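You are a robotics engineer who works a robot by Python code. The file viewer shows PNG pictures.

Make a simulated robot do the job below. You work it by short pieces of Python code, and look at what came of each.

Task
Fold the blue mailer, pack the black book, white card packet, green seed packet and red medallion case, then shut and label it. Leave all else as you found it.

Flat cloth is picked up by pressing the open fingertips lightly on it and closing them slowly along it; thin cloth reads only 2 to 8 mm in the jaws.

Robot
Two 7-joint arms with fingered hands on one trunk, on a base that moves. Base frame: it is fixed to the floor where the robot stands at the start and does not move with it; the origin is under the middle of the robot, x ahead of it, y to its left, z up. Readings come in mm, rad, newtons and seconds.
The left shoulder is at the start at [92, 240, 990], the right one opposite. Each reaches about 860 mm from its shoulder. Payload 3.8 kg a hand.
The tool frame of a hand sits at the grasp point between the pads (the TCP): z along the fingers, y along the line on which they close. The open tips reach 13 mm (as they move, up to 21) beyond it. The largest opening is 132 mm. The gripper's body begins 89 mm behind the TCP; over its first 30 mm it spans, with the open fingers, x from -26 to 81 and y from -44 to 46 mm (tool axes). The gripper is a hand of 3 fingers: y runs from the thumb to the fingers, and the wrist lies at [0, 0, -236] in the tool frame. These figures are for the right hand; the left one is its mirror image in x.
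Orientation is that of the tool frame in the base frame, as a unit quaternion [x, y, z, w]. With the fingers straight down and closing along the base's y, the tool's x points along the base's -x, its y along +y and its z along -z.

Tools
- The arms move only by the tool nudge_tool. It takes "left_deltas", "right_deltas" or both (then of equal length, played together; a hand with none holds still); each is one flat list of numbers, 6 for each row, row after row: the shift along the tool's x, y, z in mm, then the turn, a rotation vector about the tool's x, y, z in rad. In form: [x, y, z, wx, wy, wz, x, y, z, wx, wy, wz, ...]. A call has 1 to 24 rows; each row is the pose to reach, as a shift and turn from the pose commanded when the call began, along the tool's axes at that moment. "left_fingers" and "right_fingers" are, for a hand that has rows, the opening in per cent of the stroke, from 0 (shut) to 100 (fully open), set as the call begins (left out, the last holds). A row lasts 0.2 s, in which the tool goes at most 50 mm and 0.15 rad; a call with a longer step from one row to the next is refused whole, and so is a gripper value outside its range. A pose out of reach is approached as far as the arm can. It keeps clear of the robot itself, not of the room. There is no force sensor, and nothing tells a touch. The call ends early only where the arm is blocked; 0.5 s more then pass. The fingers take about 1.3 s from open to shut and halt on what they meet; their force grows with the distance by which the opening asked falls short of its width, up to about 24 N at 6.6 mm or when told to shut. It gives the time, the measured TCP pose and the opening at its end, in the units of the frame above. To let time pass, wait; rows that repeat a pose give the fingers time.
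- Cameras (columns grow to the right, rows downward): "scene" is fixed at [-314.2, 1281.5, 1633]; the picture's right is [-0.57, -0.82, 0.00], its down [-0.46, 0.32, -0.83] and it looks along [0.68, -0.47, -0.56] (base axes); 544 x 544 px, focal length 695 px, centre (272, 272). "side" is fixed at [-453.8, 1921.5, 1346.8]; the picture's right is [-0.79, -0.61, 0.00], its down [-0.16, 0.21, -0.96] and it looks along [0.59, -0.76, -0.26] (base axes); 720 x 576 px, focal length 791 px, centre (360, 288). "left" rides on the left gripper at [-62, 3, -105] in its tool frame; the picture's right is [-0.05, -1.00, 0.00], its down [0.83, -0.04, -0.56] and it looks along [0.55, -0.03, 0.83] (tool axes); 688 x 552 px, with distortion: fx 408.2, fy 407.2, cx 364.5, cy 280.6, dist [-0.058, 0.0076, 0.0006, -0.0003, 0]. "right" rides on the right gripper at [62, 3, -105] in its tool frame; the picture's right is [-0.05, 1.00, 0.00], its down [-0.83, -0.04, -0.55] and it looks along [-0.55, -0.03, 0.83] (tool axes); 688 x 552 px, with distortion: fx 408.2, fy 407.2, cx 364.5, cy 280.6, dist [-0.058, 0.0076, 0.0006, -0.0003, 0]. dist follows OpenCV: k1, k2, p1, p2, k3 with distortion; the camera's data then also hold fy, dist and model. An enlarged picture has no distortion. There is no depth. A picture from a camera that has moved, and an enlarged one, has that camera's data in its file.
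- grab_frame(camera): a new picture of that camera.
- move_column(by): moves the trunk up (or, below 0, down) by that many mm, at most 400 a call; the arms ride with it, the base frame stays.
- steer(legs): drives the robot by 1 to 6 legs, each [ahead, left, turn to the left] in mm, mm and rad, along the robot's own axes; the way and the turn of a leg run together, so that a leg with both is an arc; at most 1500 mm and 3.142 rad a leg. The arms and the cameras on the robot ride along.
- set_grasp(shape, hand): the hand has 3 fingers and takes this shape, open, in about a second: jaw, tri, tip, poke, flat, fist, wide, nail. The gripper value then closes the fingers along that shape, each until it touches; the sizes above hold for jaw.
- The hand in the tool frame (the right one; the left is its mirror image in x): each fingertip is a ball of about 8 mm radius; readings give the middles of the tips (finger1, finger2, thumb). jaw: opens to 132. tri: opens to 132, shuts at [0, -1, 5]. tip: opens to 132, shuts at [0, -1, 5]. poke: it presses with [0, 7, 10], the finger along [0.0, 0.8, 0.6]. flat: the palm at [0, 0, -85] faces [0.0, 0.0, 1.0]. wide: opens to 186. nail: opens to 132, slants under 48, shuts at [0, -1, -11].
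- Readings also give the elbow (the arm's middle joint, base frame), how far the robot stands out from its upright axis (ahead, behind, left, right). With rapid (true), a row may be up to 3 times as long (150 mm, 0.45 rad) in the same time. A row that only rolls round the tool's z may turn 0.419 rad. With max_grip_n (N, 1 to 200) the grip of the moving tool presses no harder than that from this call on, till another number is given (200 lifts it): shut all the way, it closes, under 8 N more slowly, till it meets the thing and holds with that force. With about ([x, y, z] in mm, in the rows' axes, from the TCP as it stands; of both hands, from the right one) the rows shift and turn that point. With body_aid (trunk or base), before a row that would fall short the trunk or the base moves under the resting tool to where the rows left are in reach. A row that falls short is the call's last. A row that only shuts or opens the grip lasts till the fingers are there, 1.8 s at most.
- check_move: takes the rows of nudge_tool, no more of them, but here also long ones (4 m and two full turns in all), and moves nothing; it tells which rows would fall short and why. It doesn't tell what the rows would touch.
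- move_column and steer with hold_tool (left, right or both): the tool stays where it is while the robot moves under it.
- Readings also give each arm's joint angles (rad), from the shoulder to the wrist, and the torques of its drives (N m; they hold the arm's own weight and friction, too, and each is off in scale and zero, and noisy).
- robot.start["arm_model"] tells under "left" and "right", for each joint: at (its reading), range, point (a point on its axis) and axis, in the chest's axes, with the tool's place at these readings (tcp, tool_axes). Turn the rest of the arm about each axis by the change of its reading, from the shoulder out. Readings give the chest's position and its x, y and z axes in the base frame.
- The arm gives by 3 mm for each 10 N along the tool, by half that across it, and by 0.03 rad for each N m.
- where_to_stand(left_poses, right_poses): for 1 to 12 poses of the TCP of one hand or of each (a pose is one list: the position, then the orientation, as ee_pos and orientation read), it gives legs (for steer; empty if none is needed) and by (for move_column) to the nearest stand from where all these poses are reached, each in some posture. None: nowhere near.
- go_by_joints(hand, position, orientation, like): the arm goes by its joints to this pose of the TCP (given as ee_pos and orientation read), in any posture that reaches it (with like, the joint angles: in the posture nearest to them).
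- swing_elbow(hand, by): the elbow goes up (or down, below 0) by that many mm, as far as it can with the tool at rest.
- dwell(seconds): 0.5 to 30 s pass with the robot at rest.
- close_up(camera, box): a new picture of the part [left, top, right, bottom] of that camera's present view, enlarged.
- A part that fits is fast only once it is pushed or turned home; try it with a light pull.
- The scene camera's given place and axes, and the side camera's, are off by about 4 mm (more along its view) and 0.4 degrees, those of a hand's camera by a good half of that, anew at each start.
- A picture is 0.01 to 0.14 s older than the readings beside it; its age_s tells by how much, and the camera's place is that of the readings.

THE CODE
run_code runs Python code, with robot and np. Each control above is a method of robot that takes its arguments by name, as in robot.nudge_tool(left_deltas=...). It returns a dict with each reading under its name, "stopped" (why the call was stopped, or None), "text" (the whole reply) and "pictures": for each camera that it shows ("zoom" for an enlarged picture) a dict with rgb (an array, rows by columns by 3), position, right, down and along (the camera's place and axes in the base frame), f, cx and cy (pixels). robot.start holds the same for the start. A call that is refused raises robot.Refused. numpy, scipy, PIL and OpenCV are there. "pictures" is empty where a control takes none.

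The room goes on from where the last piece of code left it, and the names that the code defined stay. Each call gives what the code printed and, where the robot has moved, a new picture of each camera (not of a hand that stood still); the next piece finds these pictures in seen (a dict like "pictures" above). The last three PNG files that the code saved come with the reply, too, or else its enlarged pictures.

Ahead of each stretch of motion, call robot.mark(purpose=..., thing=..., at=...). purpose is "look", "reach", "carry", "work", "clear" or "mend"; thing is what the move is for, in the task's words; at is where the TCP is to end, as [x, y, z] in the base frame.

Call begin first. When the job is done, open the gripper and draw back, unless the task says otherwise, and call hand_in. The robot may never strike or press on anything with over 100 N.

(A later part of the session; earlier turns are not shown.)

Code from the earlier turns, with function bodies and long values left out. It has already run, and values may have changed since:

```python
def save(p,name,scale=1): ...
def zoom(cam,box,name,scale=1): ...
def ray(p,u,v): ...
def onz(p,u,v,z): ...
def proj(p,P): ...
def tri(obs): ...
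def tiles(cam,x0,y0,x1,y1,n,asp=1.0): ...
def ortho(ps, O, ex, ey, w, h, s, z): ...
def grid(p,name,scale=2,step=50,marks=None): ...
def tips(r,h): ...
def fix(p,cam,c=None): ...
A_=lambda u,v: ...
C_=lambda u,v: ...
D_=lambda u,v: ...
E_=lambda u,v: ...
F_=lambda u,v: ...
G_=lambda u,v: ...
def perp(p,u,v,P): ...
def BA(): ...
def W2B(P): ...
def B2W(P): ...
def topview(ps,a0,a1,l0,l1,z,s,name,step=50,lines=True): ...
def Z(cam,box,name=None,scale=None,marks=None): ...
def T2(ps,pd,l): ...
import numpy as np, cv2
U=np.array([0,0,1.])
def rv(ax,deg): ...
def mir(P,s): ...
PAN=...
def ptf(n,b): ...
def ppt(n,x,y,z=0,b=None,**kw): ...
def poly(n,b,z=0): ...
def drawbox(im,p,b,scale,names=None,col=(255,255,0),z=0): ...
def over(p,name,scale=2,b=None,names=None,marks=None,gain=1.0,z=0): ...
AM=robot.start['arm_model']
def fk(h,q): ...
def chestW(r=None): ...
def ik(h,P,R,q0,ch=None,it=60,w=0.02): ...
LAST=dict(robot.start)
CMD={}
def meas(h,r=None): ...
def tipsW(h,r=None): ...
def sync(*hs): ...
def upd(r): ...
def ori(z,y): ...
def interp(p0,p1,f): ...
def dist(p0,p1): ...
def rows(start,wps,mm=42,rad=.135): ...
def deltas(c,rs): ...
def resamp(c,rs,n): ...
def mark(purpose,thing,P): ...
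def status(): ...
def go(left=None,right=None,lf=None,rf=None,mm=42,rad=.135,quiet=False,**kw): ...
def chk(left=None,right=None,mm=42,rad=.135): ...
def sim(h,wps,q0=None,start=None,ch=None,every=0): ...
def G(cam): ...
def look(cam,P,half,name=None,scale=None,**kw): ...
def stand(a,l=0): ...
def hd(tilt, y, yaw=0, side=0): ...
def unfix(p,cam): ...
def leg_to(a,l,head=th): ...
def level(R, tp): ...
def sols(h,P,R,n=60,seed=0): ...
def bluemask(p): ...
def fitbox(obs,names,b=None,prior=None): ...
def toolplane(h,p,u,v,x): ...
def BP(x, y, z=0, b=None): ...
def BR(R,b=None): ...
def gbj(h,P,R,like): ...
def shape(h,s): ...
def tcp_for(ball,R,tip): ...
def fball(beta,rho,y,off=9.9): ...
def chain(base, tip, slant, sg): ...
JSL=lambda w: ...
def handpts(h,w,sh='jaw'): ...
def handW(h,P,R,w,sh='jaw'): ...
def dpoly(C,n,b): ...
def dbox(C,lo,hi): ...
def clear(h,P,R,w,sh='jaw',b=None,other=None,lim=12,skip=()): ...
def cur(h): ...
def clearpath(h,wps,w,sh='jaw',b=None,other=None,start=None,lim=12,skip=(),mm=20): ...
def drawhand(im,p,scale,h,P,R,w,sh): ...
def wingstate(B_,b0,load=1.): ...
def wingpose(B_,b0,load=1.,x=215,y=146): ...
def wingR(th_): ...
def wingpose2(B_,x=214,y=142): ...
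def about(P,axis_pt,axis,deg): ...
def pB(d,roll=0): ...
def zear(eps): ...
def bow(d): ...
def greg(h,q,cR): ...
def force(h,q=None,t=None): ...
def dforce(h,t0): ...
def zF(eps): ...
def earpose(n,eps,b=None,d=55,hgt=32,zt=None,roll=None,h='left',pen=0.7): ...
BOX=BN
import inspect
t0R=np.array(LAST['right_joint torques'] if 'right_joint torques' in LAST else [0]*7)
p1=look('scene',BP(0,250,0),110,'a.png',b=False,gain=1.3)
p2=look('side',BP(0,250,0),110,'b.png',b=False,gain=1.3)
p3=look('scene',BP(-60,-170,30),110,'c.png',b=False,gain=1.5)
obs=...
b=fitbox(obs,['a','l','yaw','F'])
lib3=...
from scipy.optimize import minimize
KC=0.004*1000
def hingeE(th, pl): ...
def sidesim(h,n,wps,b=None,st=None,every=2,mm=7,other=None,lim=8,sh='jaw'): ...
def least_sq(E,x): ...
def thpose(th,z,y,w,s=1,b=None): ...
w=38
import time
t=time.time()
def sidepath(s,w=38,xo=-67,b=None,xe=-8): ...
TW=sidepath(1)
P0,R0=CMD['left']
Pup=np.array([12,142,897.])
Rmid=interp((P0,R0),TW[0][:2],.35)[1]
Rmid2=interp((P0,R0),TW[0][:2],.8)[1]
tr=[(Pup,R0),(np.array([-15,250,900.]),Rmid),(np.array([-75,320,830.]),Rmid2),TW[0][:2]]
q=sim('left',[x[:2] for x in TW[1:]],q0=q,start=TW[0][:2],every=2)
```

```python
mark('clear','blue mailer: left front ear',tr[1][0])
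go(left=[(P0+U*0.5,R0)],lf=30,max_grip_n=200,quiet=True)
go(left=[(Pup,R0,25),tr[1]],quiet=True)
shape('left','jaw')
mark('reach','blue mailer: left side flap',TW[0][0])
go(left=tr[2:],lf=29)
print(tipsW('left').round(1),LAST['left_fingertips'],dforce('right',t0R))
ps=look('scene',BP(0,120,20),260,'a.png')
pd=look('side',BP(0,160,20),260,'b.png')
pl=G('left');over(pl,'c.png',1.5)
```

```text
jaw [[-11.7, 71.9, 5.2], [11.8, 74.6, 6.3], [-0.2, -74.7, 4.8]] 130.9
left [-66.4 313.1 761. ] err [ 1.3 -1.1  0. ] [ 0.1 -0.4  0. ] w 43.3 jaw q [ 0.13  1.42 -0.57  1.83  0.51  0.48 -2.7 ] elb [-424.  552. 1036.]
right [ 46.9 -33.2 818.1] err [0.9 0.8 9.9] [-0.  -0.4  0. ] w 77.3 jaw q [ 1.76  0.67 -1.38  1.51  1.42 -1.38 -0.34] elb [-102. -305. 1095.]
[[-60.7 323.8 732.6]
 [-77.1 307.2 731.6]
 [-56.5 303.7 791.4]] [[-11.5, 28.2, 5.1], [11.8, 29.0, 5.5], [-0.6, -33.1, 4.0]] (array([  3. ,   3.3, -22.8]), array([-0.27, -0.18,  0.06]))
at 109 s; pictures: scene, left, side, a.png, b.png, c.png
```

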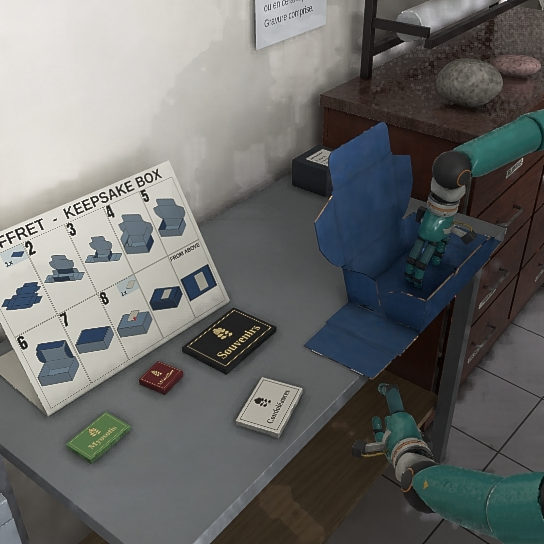

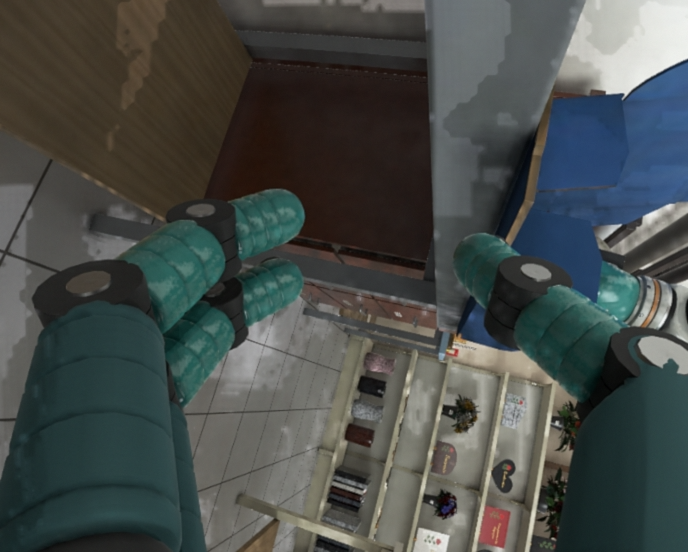

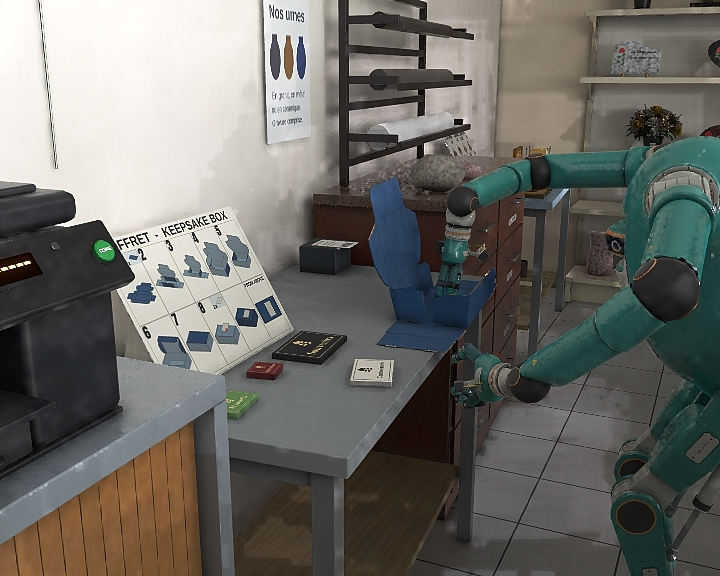

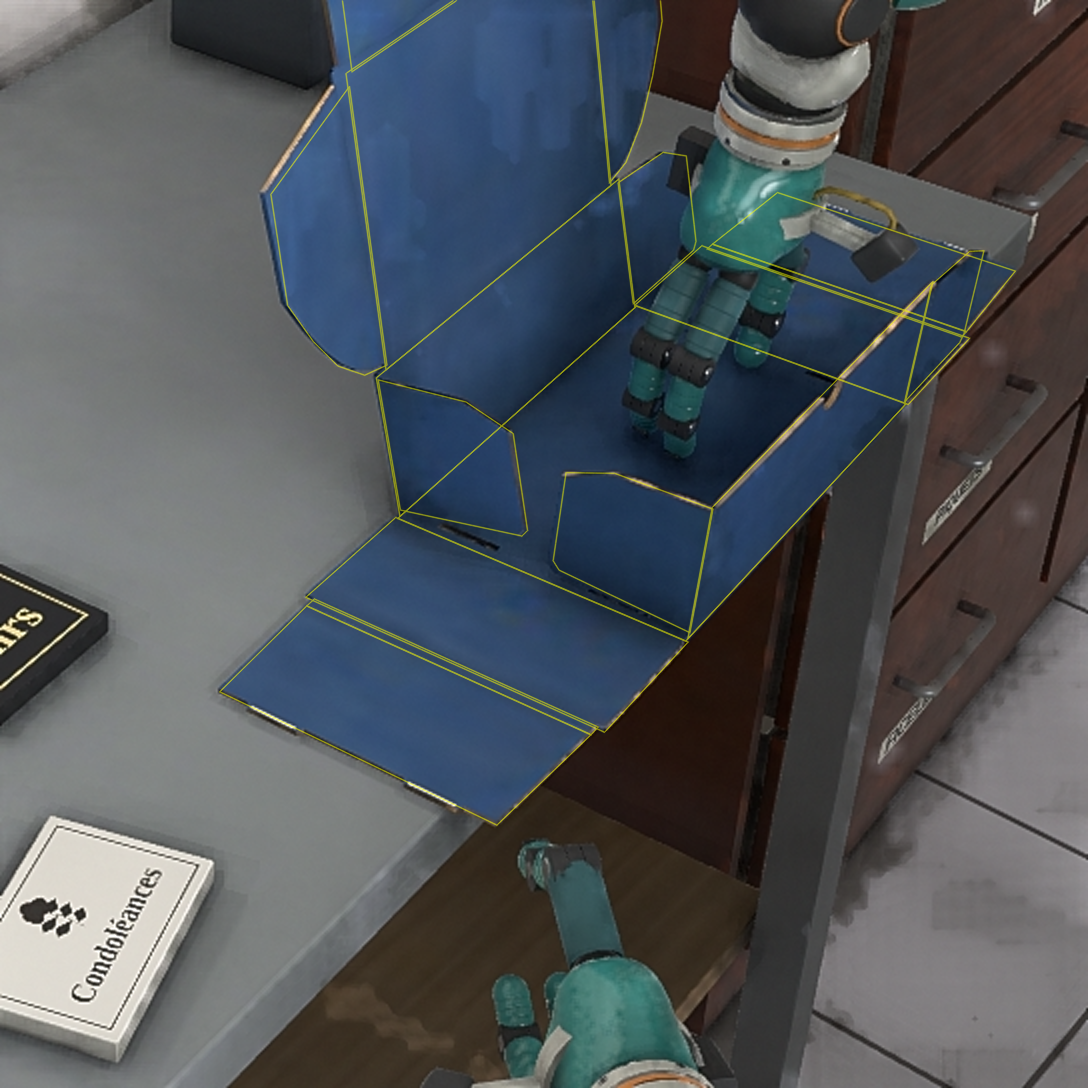

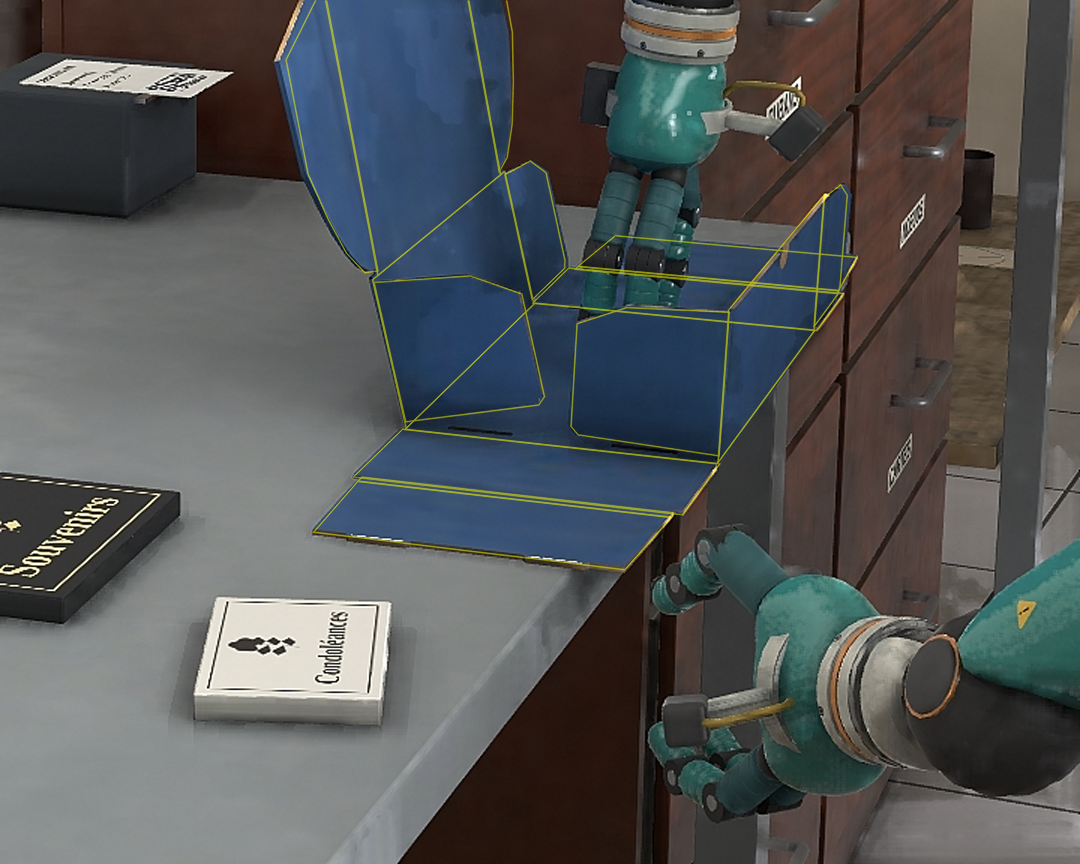

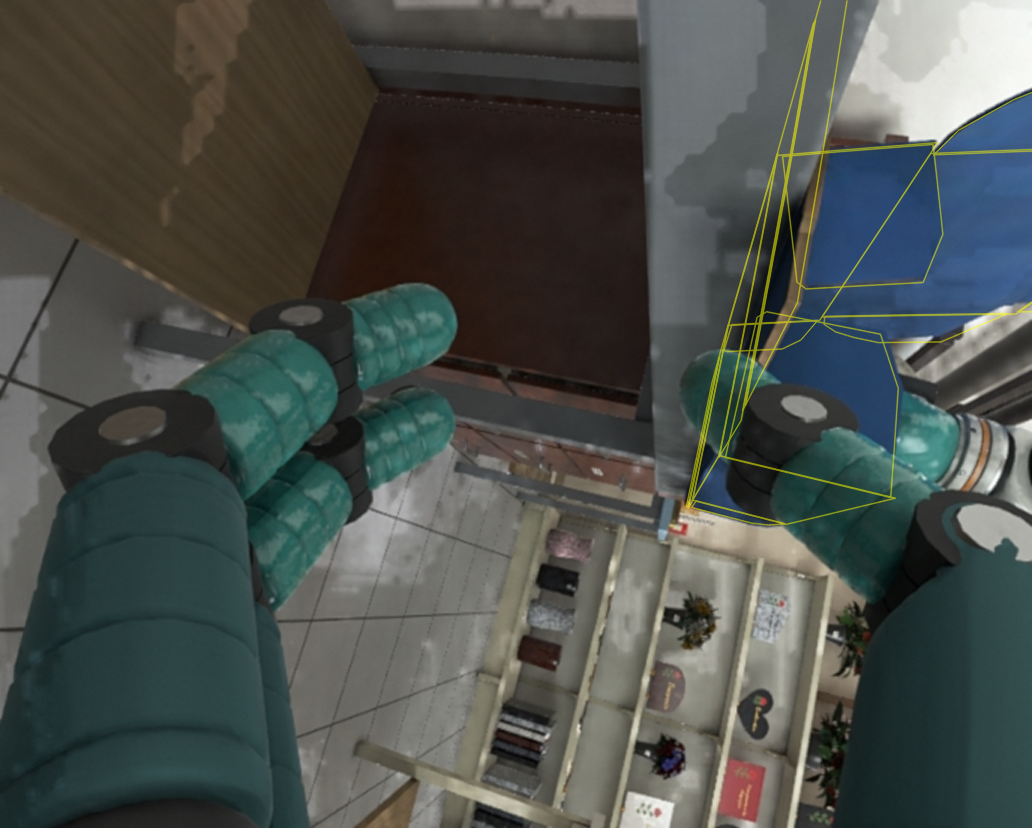

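```python
r=robot.grab_frame(camera='left');print({k:v for k,v in r.items() if k.startswith('left_') and 'joint' not in k})
print(r['text'][:1200])
```

```text
{}
taken
at 109 s; pictures: none, as the robot has not moved
```

```python
P,R=meas('left')
pl=G('left')
over(pl,'c.png',1.5,b=False,marks=np.array([P+R@np.array(t) for t in ([0,-33.1,4],[0,-27.7,4],[-11.5,28.2,5],[11.8,29,5.5])]))
```

```text
at 109 s; pictures: c.png
```

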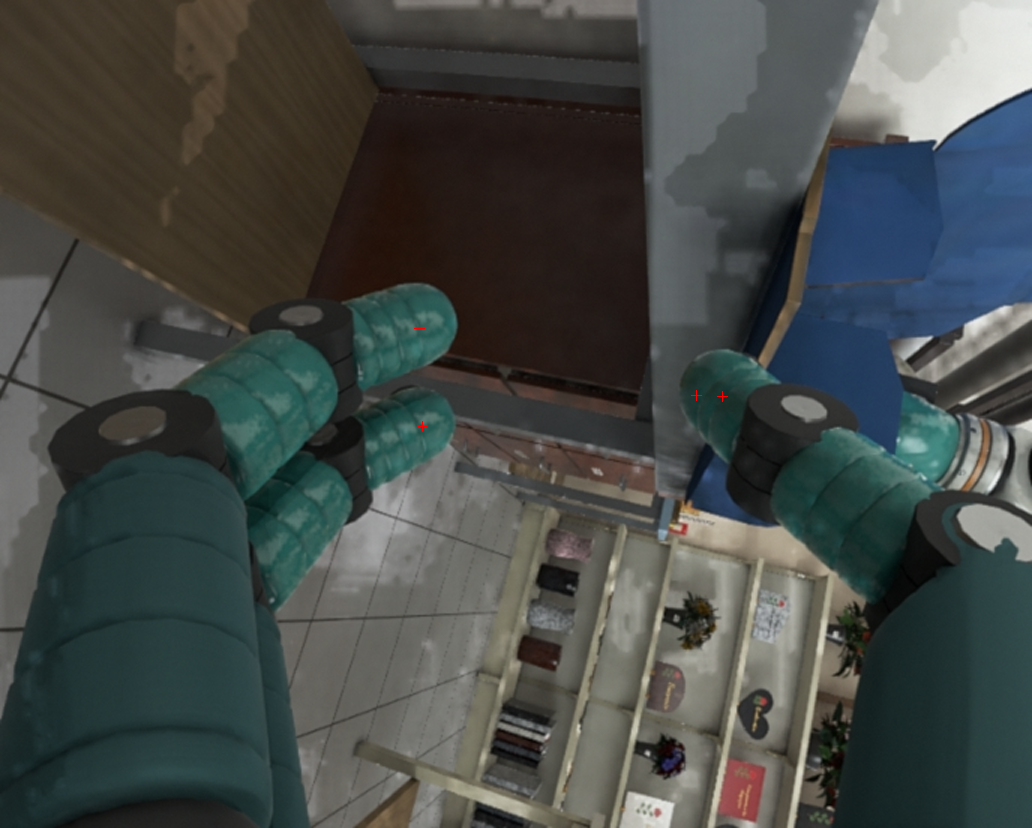

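```python
mark('work','blue mailer: raise the left side wall',TW[6][0])
t0L=np.array(LAST['left_joint torques'])
go(left=[(TW[1][0]-U*5,TW[1][1],15),(TW[2][0]-U*4,TW[2][1],18)]+[(x[0],x[1],20) for x in TW[3:7]])
print(tipsW('left').round(1),LAST['left_fingertips'],dforce('right',t0R))
b=dict(BOX,SL=86,PL=19,IL=17)
ps=look('scene',BP(0,100,60),220,'a.png',b=b)
pd=look('side',BP(0,100,60),220,'b.png',b=b)
pl=G('left');over(pl,'c.png',1.5,b=b)
```

```text
left [ 27.9 156.4 926.5] err [0.9 0.5 1.6] [ 0.4 -0.1 -0.2] w 38.1 jaw q [ 1.64  1.42 -1.27  1.91 -1.22  0.86 -0.76] elb [-229.  495. 1158.]
right [ 47.7 -32.3 817.7] err [1.7 1.7 9.5] [-0.1 -0.3 -0.1] w 79.5 jaw q [ 1.76  0.66 -1.38  1.5   1.42 -1.39 -0.33] elb [-102. -305. 1095.]
[[ 41.1 177.8 908.9]
 [ 17.  175.  905.5]
 [ 29.1 130.8 938.5]] [[-12.3, 27.6, 5.1], [12.1, 27.1, 4.8], [-0.5, -27.9, 4.5]] (array([  4.1,   2.9, -24.2]), array([-0.47,  0.24,  0.18]))
at 113 s; pictures: scene, left, side, a.png, b.png, c.png
```

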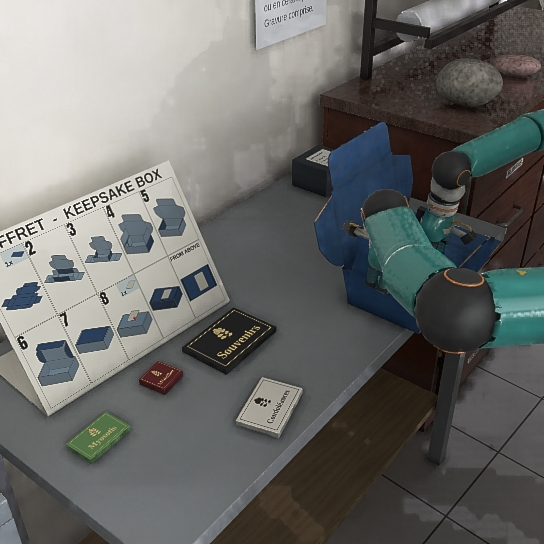

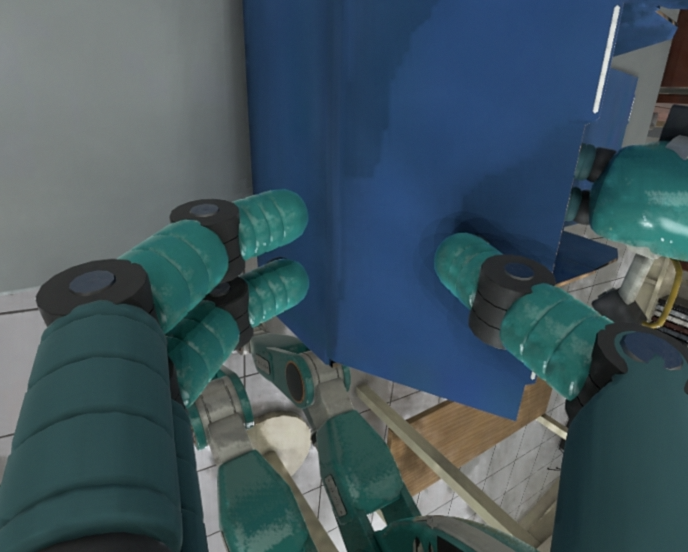

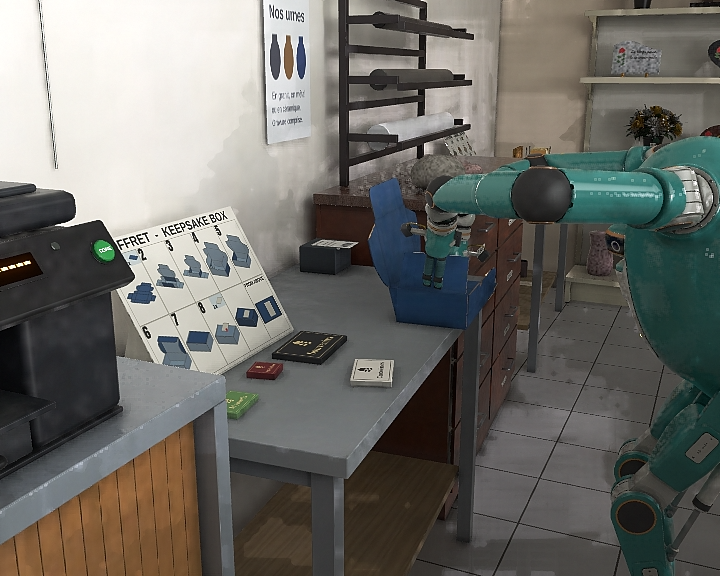

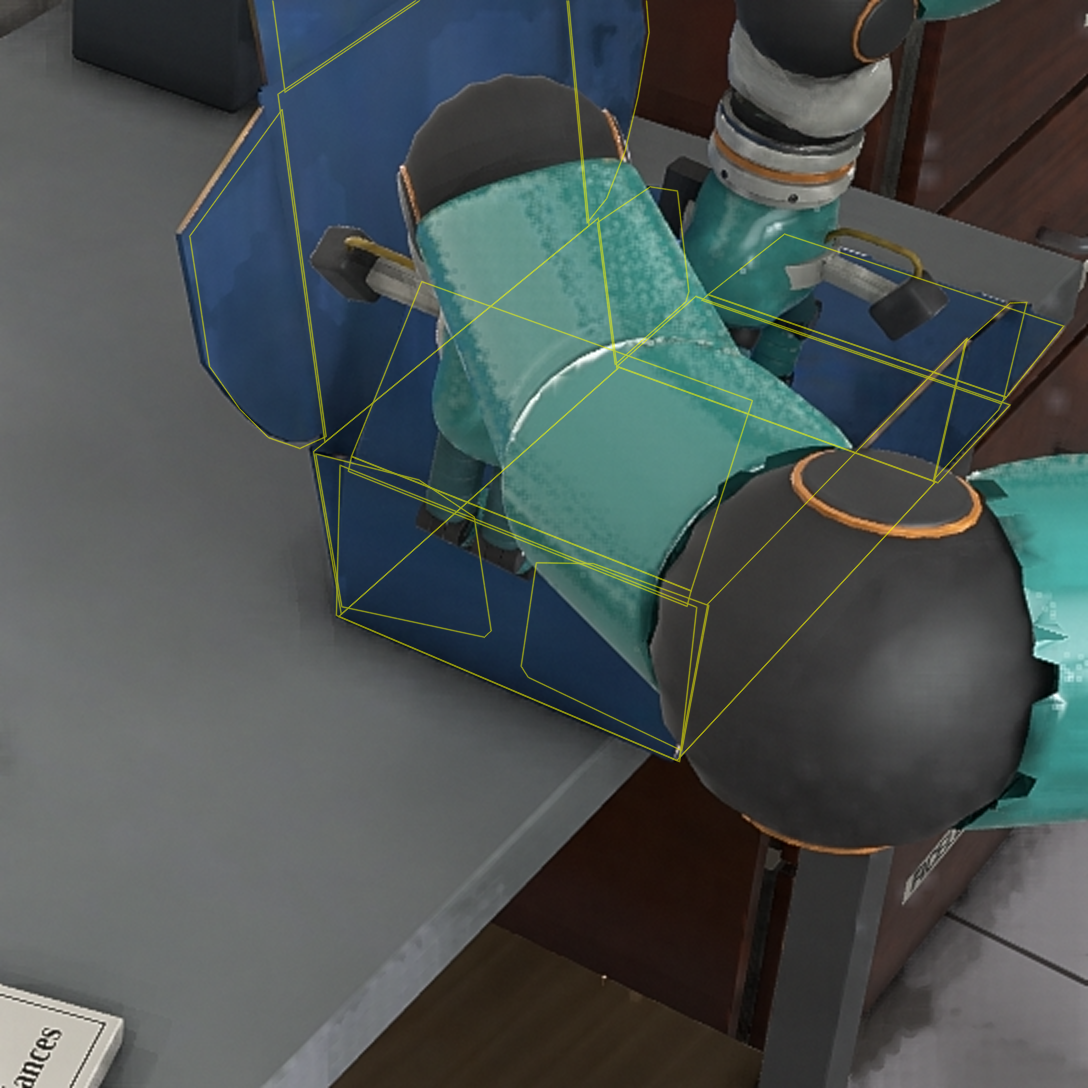

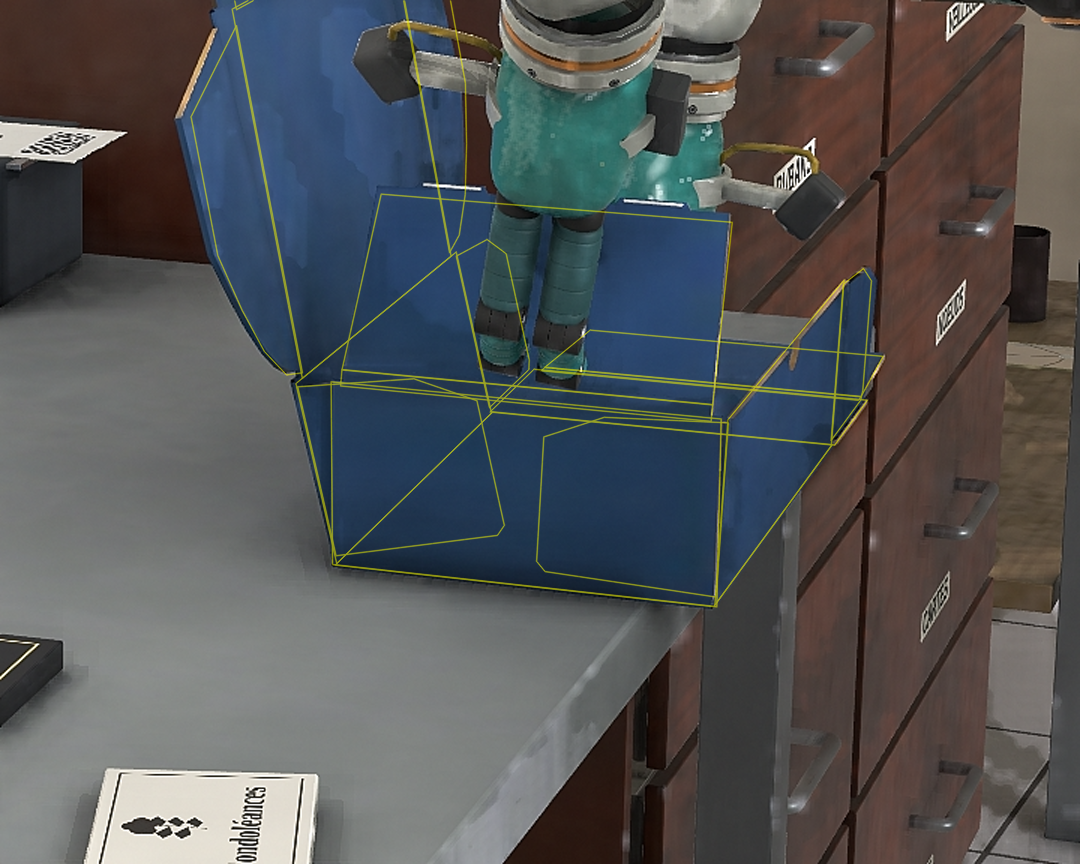

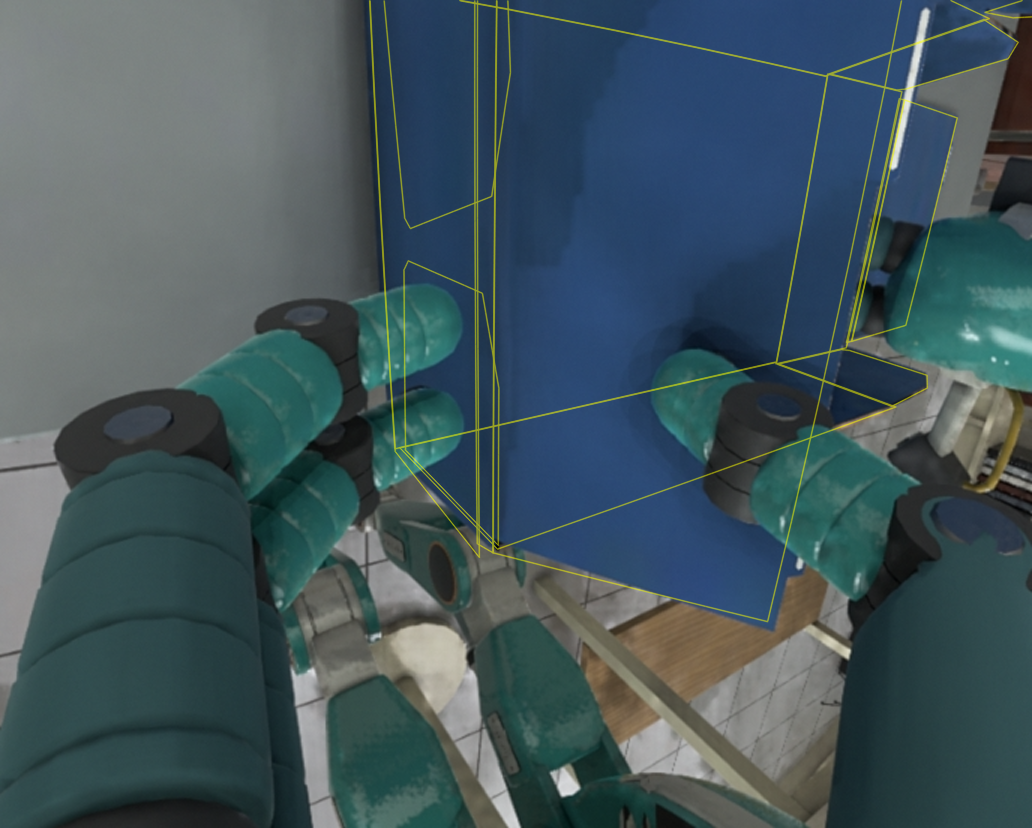

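```python
mark('work','blue mailer: roll the left inner flap over',TW[10][0])
go(left=[(x[0],x[1],12) for x in TW[7:9]])
print(tipsW('left').round(1),LAST['left_fingertips'],dforce('right',t0R),force('left'))
b=dict(BOX,SL=89,PL=60,IL=31)
ps=look('scene',BP(0,100,60),200,'a.png',b=b,gain=1.3)
pd=look('side',BP(0,100,60),160,'b.png',b=b,gain=1.3)
pl=G('left');over(pl,'c.png',1.5,b=b,gain=1.3)
```

```text
left [ 34.3 136.  885.8] err [1.9 0.2 2.1] [-0.3 -0.3  0.2] w 40.2 jaw q [ 1.66  1.28 -1.34  1.81 -1.25  0.9  -0.74] elb [-196.  468. 1144.]
right [ 47.7 -32.5 817.7] err [1.7 1.5 9.5] [ 0.2 -0.5 -0.1] w 79.6 jaw q [ 1.76  0.66 -1.38  1.5   1.42 -1.38 -0.34] elb [-105. -303. 1094.]
[[ 46.7 158.  868.4]
 [ 22.5 156.  866.7]
 [ 35.3 107.5 898.4]] [[-12.3, 27.6, 5.1], [12.1, 27.1, 4.8], [-0.2, -31.0, 3.8]] (array([  1.9,   3.1, -23.2]), array([-0.77, -0.12,  0.04])) (array([-0.7, -1.5, -5. ]), array([ 0.6 , -0.09,  0.11]))
at 115 s; pictures: scene, left, side, a.png, b.png, c.png
```

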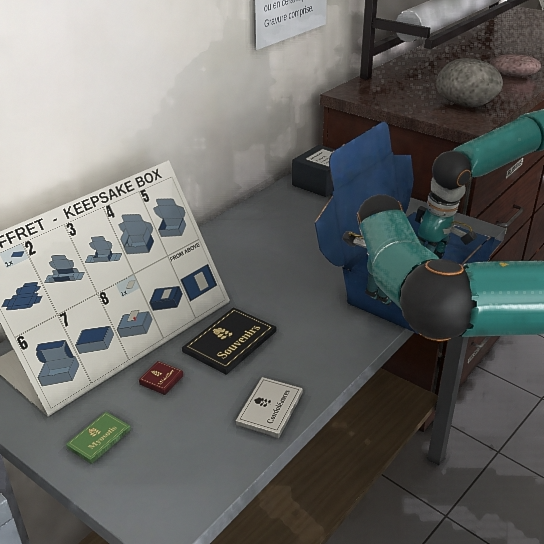

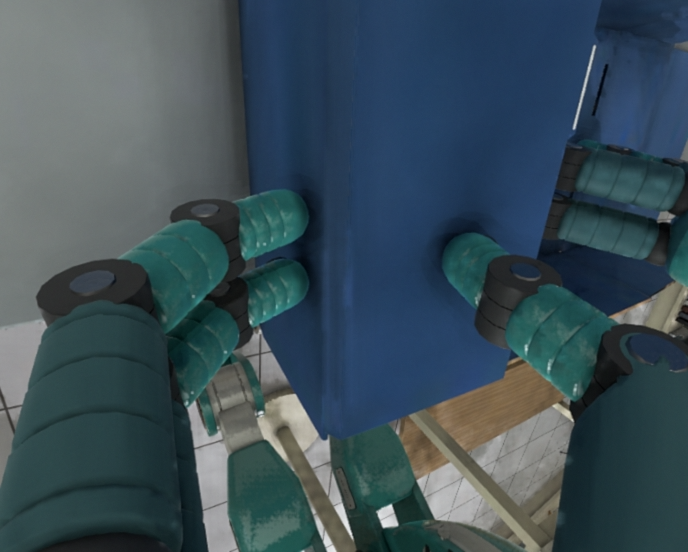

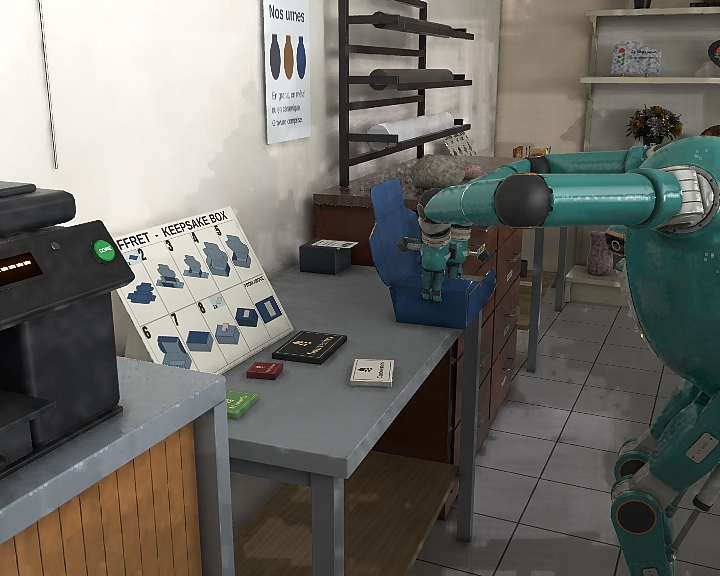

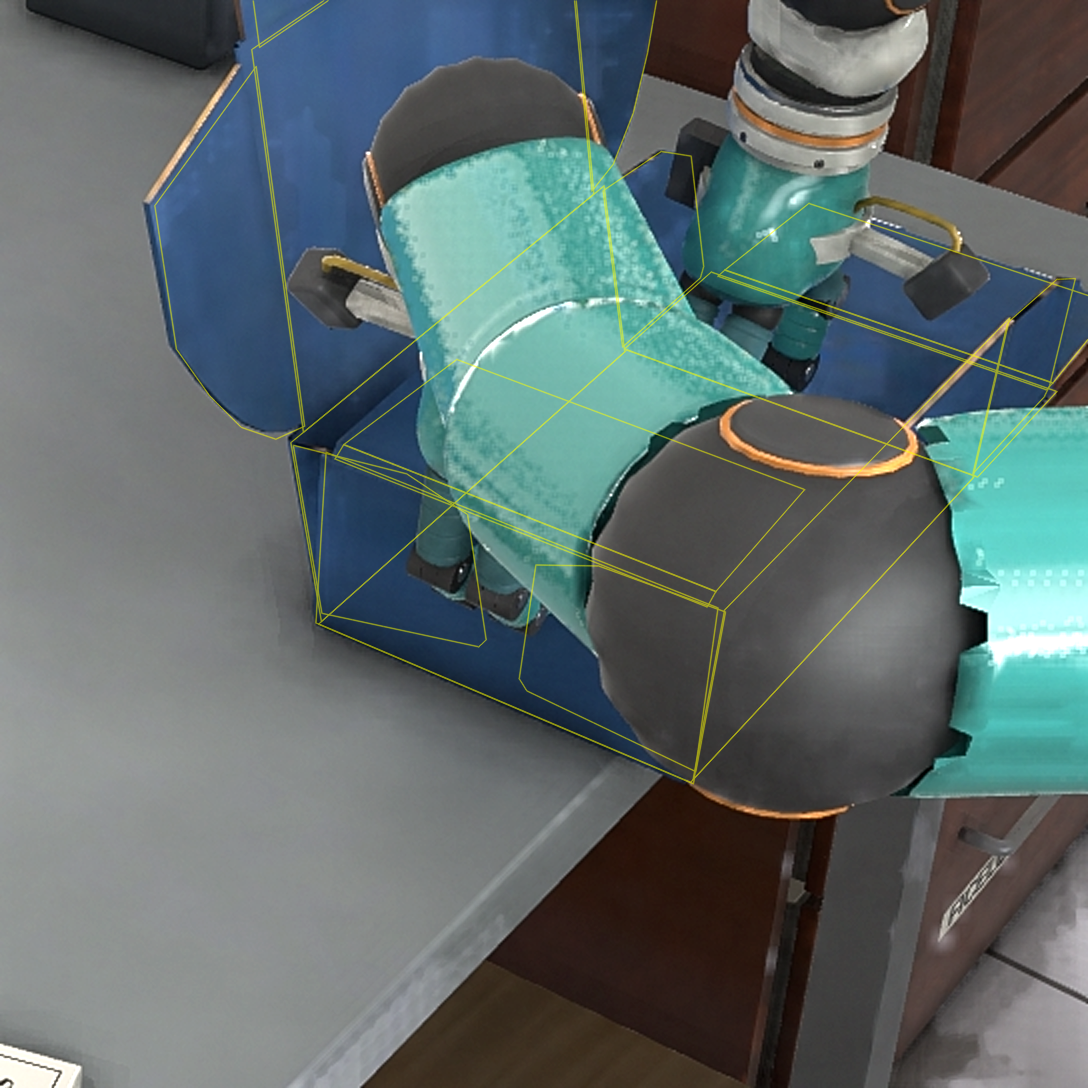

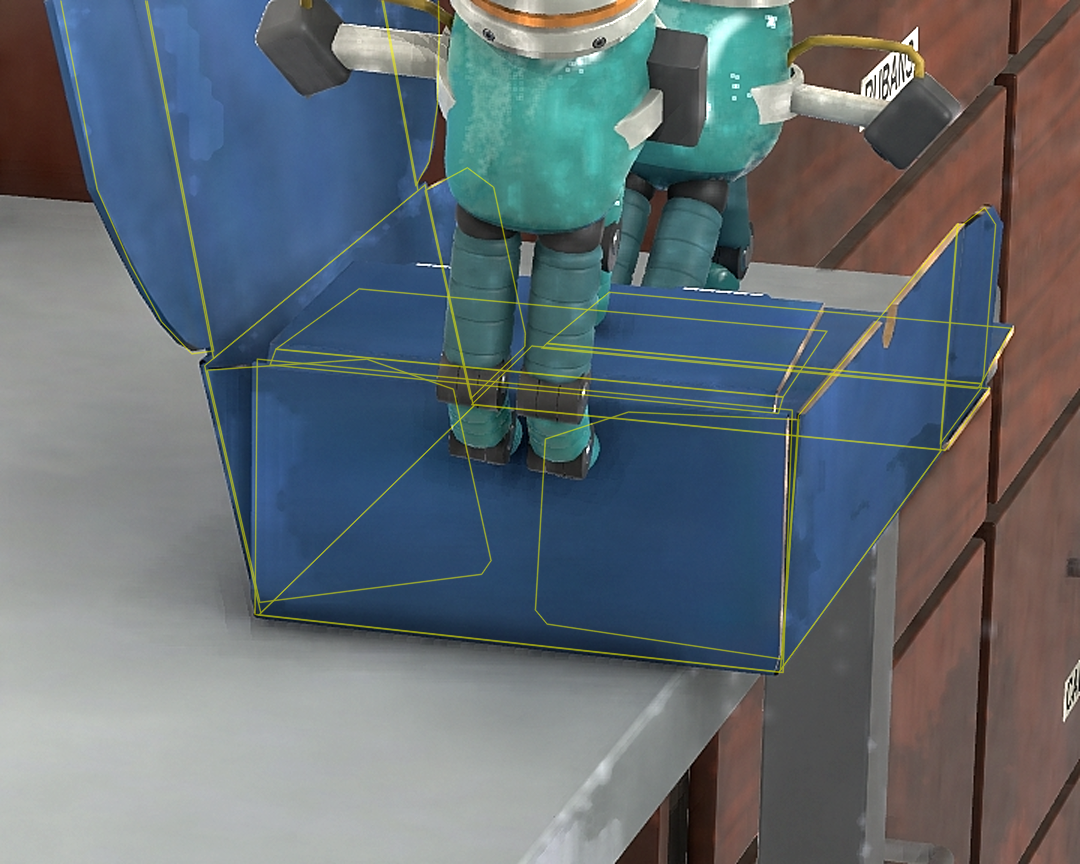

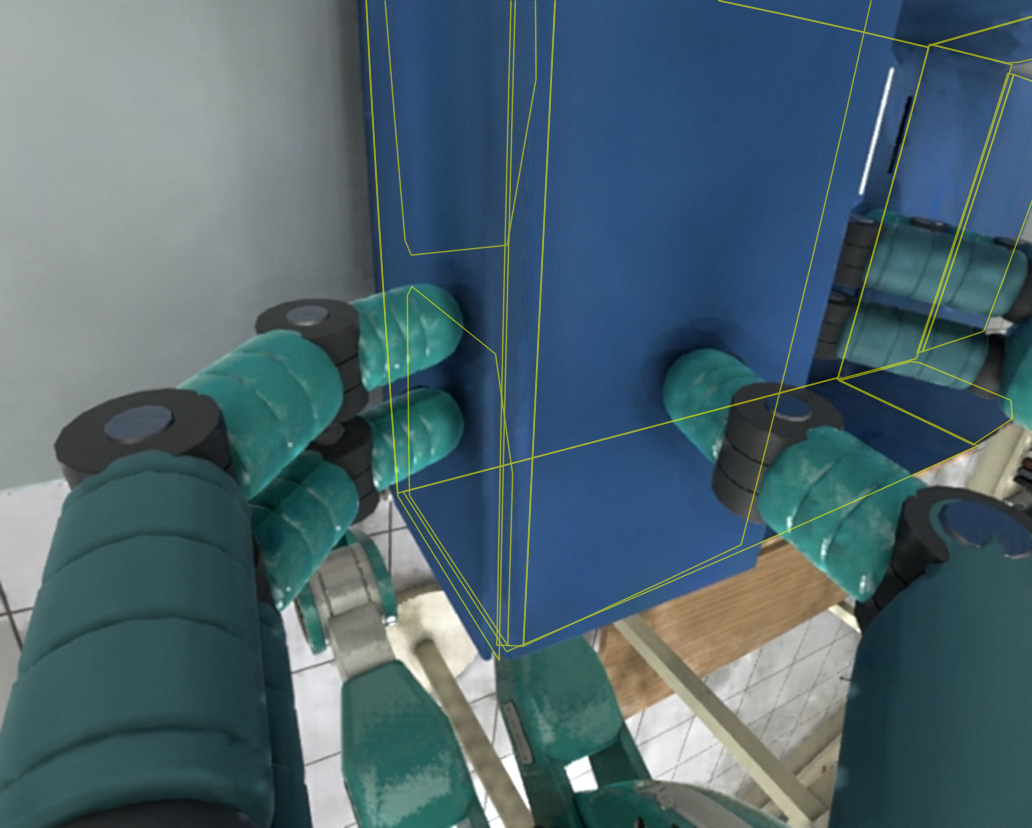

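```python
go(left=[(x[0],x[1],10) for x in TW[9:11]])
print(tipsW('left').round(1),LAST['left_fingertips'],dforce('right',t0R),force('left'))
b=dict(BOX,SL=88,PL=78,IL=71)
ps=look('scene',BP(0,100,60),200,'a.png',b=b,gain=1.3)
pd=look('side',BP(0,100,60),160,'b.png',b=b,gain=1.3)
pl=G('left');over(pl,'c.png',1.5,b=b,gain=1.3)
```

```text
STOPPED stopped in row 6 (left hand): the arm was blocked; the commanded pose is now the measured one
SHORT clock: 116.6
left_ee_pos: [443.5, 485.2, 875.4]
left_orientation: [-0.154, 0.973, -0.147, 0.088]
left_grip_width: 39.7
left_shape: jaw
left_fingertips: [[-11.3, 24.8, 5.4], [11.4, 26.1, 5.9], [0.2, -29.3, 4.2]]
left_joint angles: [1.773, 1.173, -1.417, 1.808, -1.461, 1.045, -0.546]
left_joint torques: [10.67, 1.8, 3.93, 0.19, -0.09, -0.24, -0.04]
left_elbow: [153.3, 719.3, 1150.4]
right_ee_pos: [499.4, 333.2, 817.4]
right_orientation: [-0.146, 0.988, 0.015, 0.047]
right_grip_width: 79.6
right_shape: jaw
right_fingertips: [[11.7, 49.5, 5.4], [-11.9, 46.6, 4.5], [-0.3, -48.3, 4.2]]
right_joint a
left [ 39.8 128.4 875.4] err [ 7.4 -2.9 38.5] [-9.3 -1.7 -0.5] w 39.7 jaw q [ 1.77  1.17 -1.42  1.81 -1.46  1.04 -0.55] elb [-170.  436. 1150.]
right [ 49.4 -33.3 817.4] err [3.4 0.7 9.2] [-0.  -0.6 -0.1] w 79.6 jaw q [ 1.76  0.67 -1.37  1.5   1.41 -1.38 -0.34] elb [-105. -303. 1094.]
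Traceback (most recent call last):
  File "code91", line 1, in <module>
    go(left=[(x[0],x[1],10) for x in TW[9:11]])
    ~~^^^^^^^^^^^^^^^^^^^^^^^^^^^^^^^^^^^^^^^^^
RuntimeError: move fell short
at 117 s; pictures: scene, left, side
```

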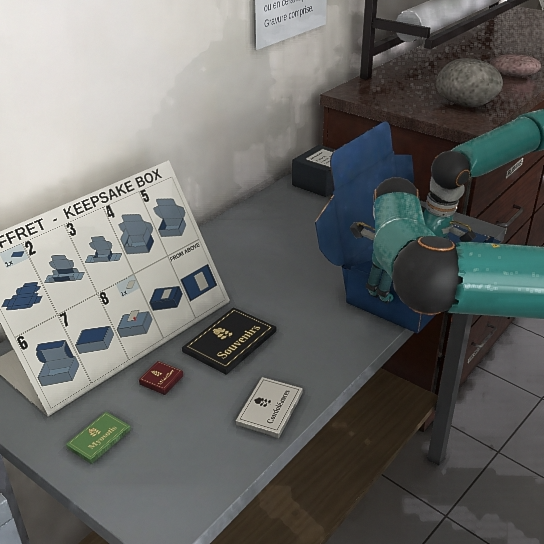

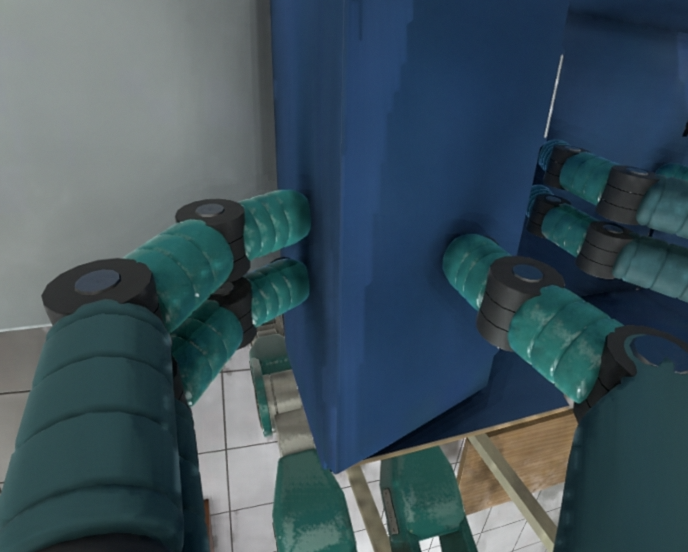

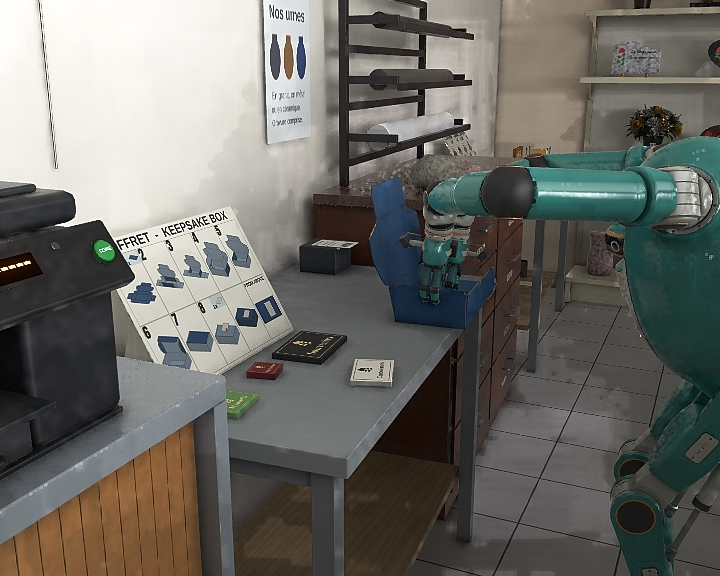

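```python
sync('left')
print(LAST['text'])
print(tipsW('left').round(1),dforce('right',t0R),force('left'))
b=dict(BOX,SL=88,PL=60,IL=45)
ps=look('scene',BP(0,100,60),140,'a.png',b=False,gain=1.6)
pd=look('side',BP(0,100,50),120,'b.png',b=False,gain=1.6)
pl=G('left');over(pl,'c.png',1.5,b=False,gain=1.5)
```

```text
clock: 116.6
left_ee_pos: [443.5, 485.2, 875.4]
left_orientation: [-0.154, 0.973, -0.147, 0.088]
left_grip_width: 39.7
left_shape: jaw
left_fingertips: [[-11.3, 24.8, 5.4], [11.4, 26.1, 5.9], [0.2, -29.3, 4.2]]
left_joint angles: [1.773, 1.173, -1.417, 1.808, -1.461, 1.045, -0.546]
left_joint torques: [10.67, 1.8, 3.93, 0.19, -0.09, -0.24, -0.04]
left_elbow: [153.3, 719.3, 1150.4]
right_ee_pos: [499.4, 333.2, 817.4]
right_orientation: [-0.146, 0.988, 0.015, 0.047]
right_grip_width: 79.6
right_shape: jaw
right_fingertips: [[11.7, 49.5, 5.4], [-11.9, 46.6, 4.5], [-0.3, -48.3, 4.2]]
right_joint angles: [1.765, 0.667, -1.374, 1.501, 1.414, -1.382, -0.337]
right_joint torques: [12.62, 4.08, 5.71, 0.67, -0.19, -0.11, -0.21]
right_elbow: [429.2, 30.2, 1093.9]
left joints allow a turn about the tool's z of: [2.443, -3.491]
trunk travel left (down, up): [-417.0, 64.0]
robot x, y, heading: [-26.3, 206.7, 0.29]
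stands out: [602.0, 280.0, 511.0, 366.0]
chest position: [-2.4, 214.2, 1118.3]
chest axes: [[0.8906, 0.27, -0.3661], [-0.2903, 0.9569, -0.0003], [0.3502, 0.1065, 0.9306]]
stopped in row 6 (left hand): the arm was blocked; the commanded pose is now the measured one
[[ 51.7 150.7 864. ]
 [ 29.3 150.9 860.2]
 [ 40.1  99.2 880.6]] (array([ 1.2,  1.2, -5.3]), array([-0.41,  0.07,  0.12])) (array([ 0.6, -2.8, -6.4]), array([ 0.37, -0.08,  0.02]))
at 117 s; pictures: a.png, b.png, c.png
```

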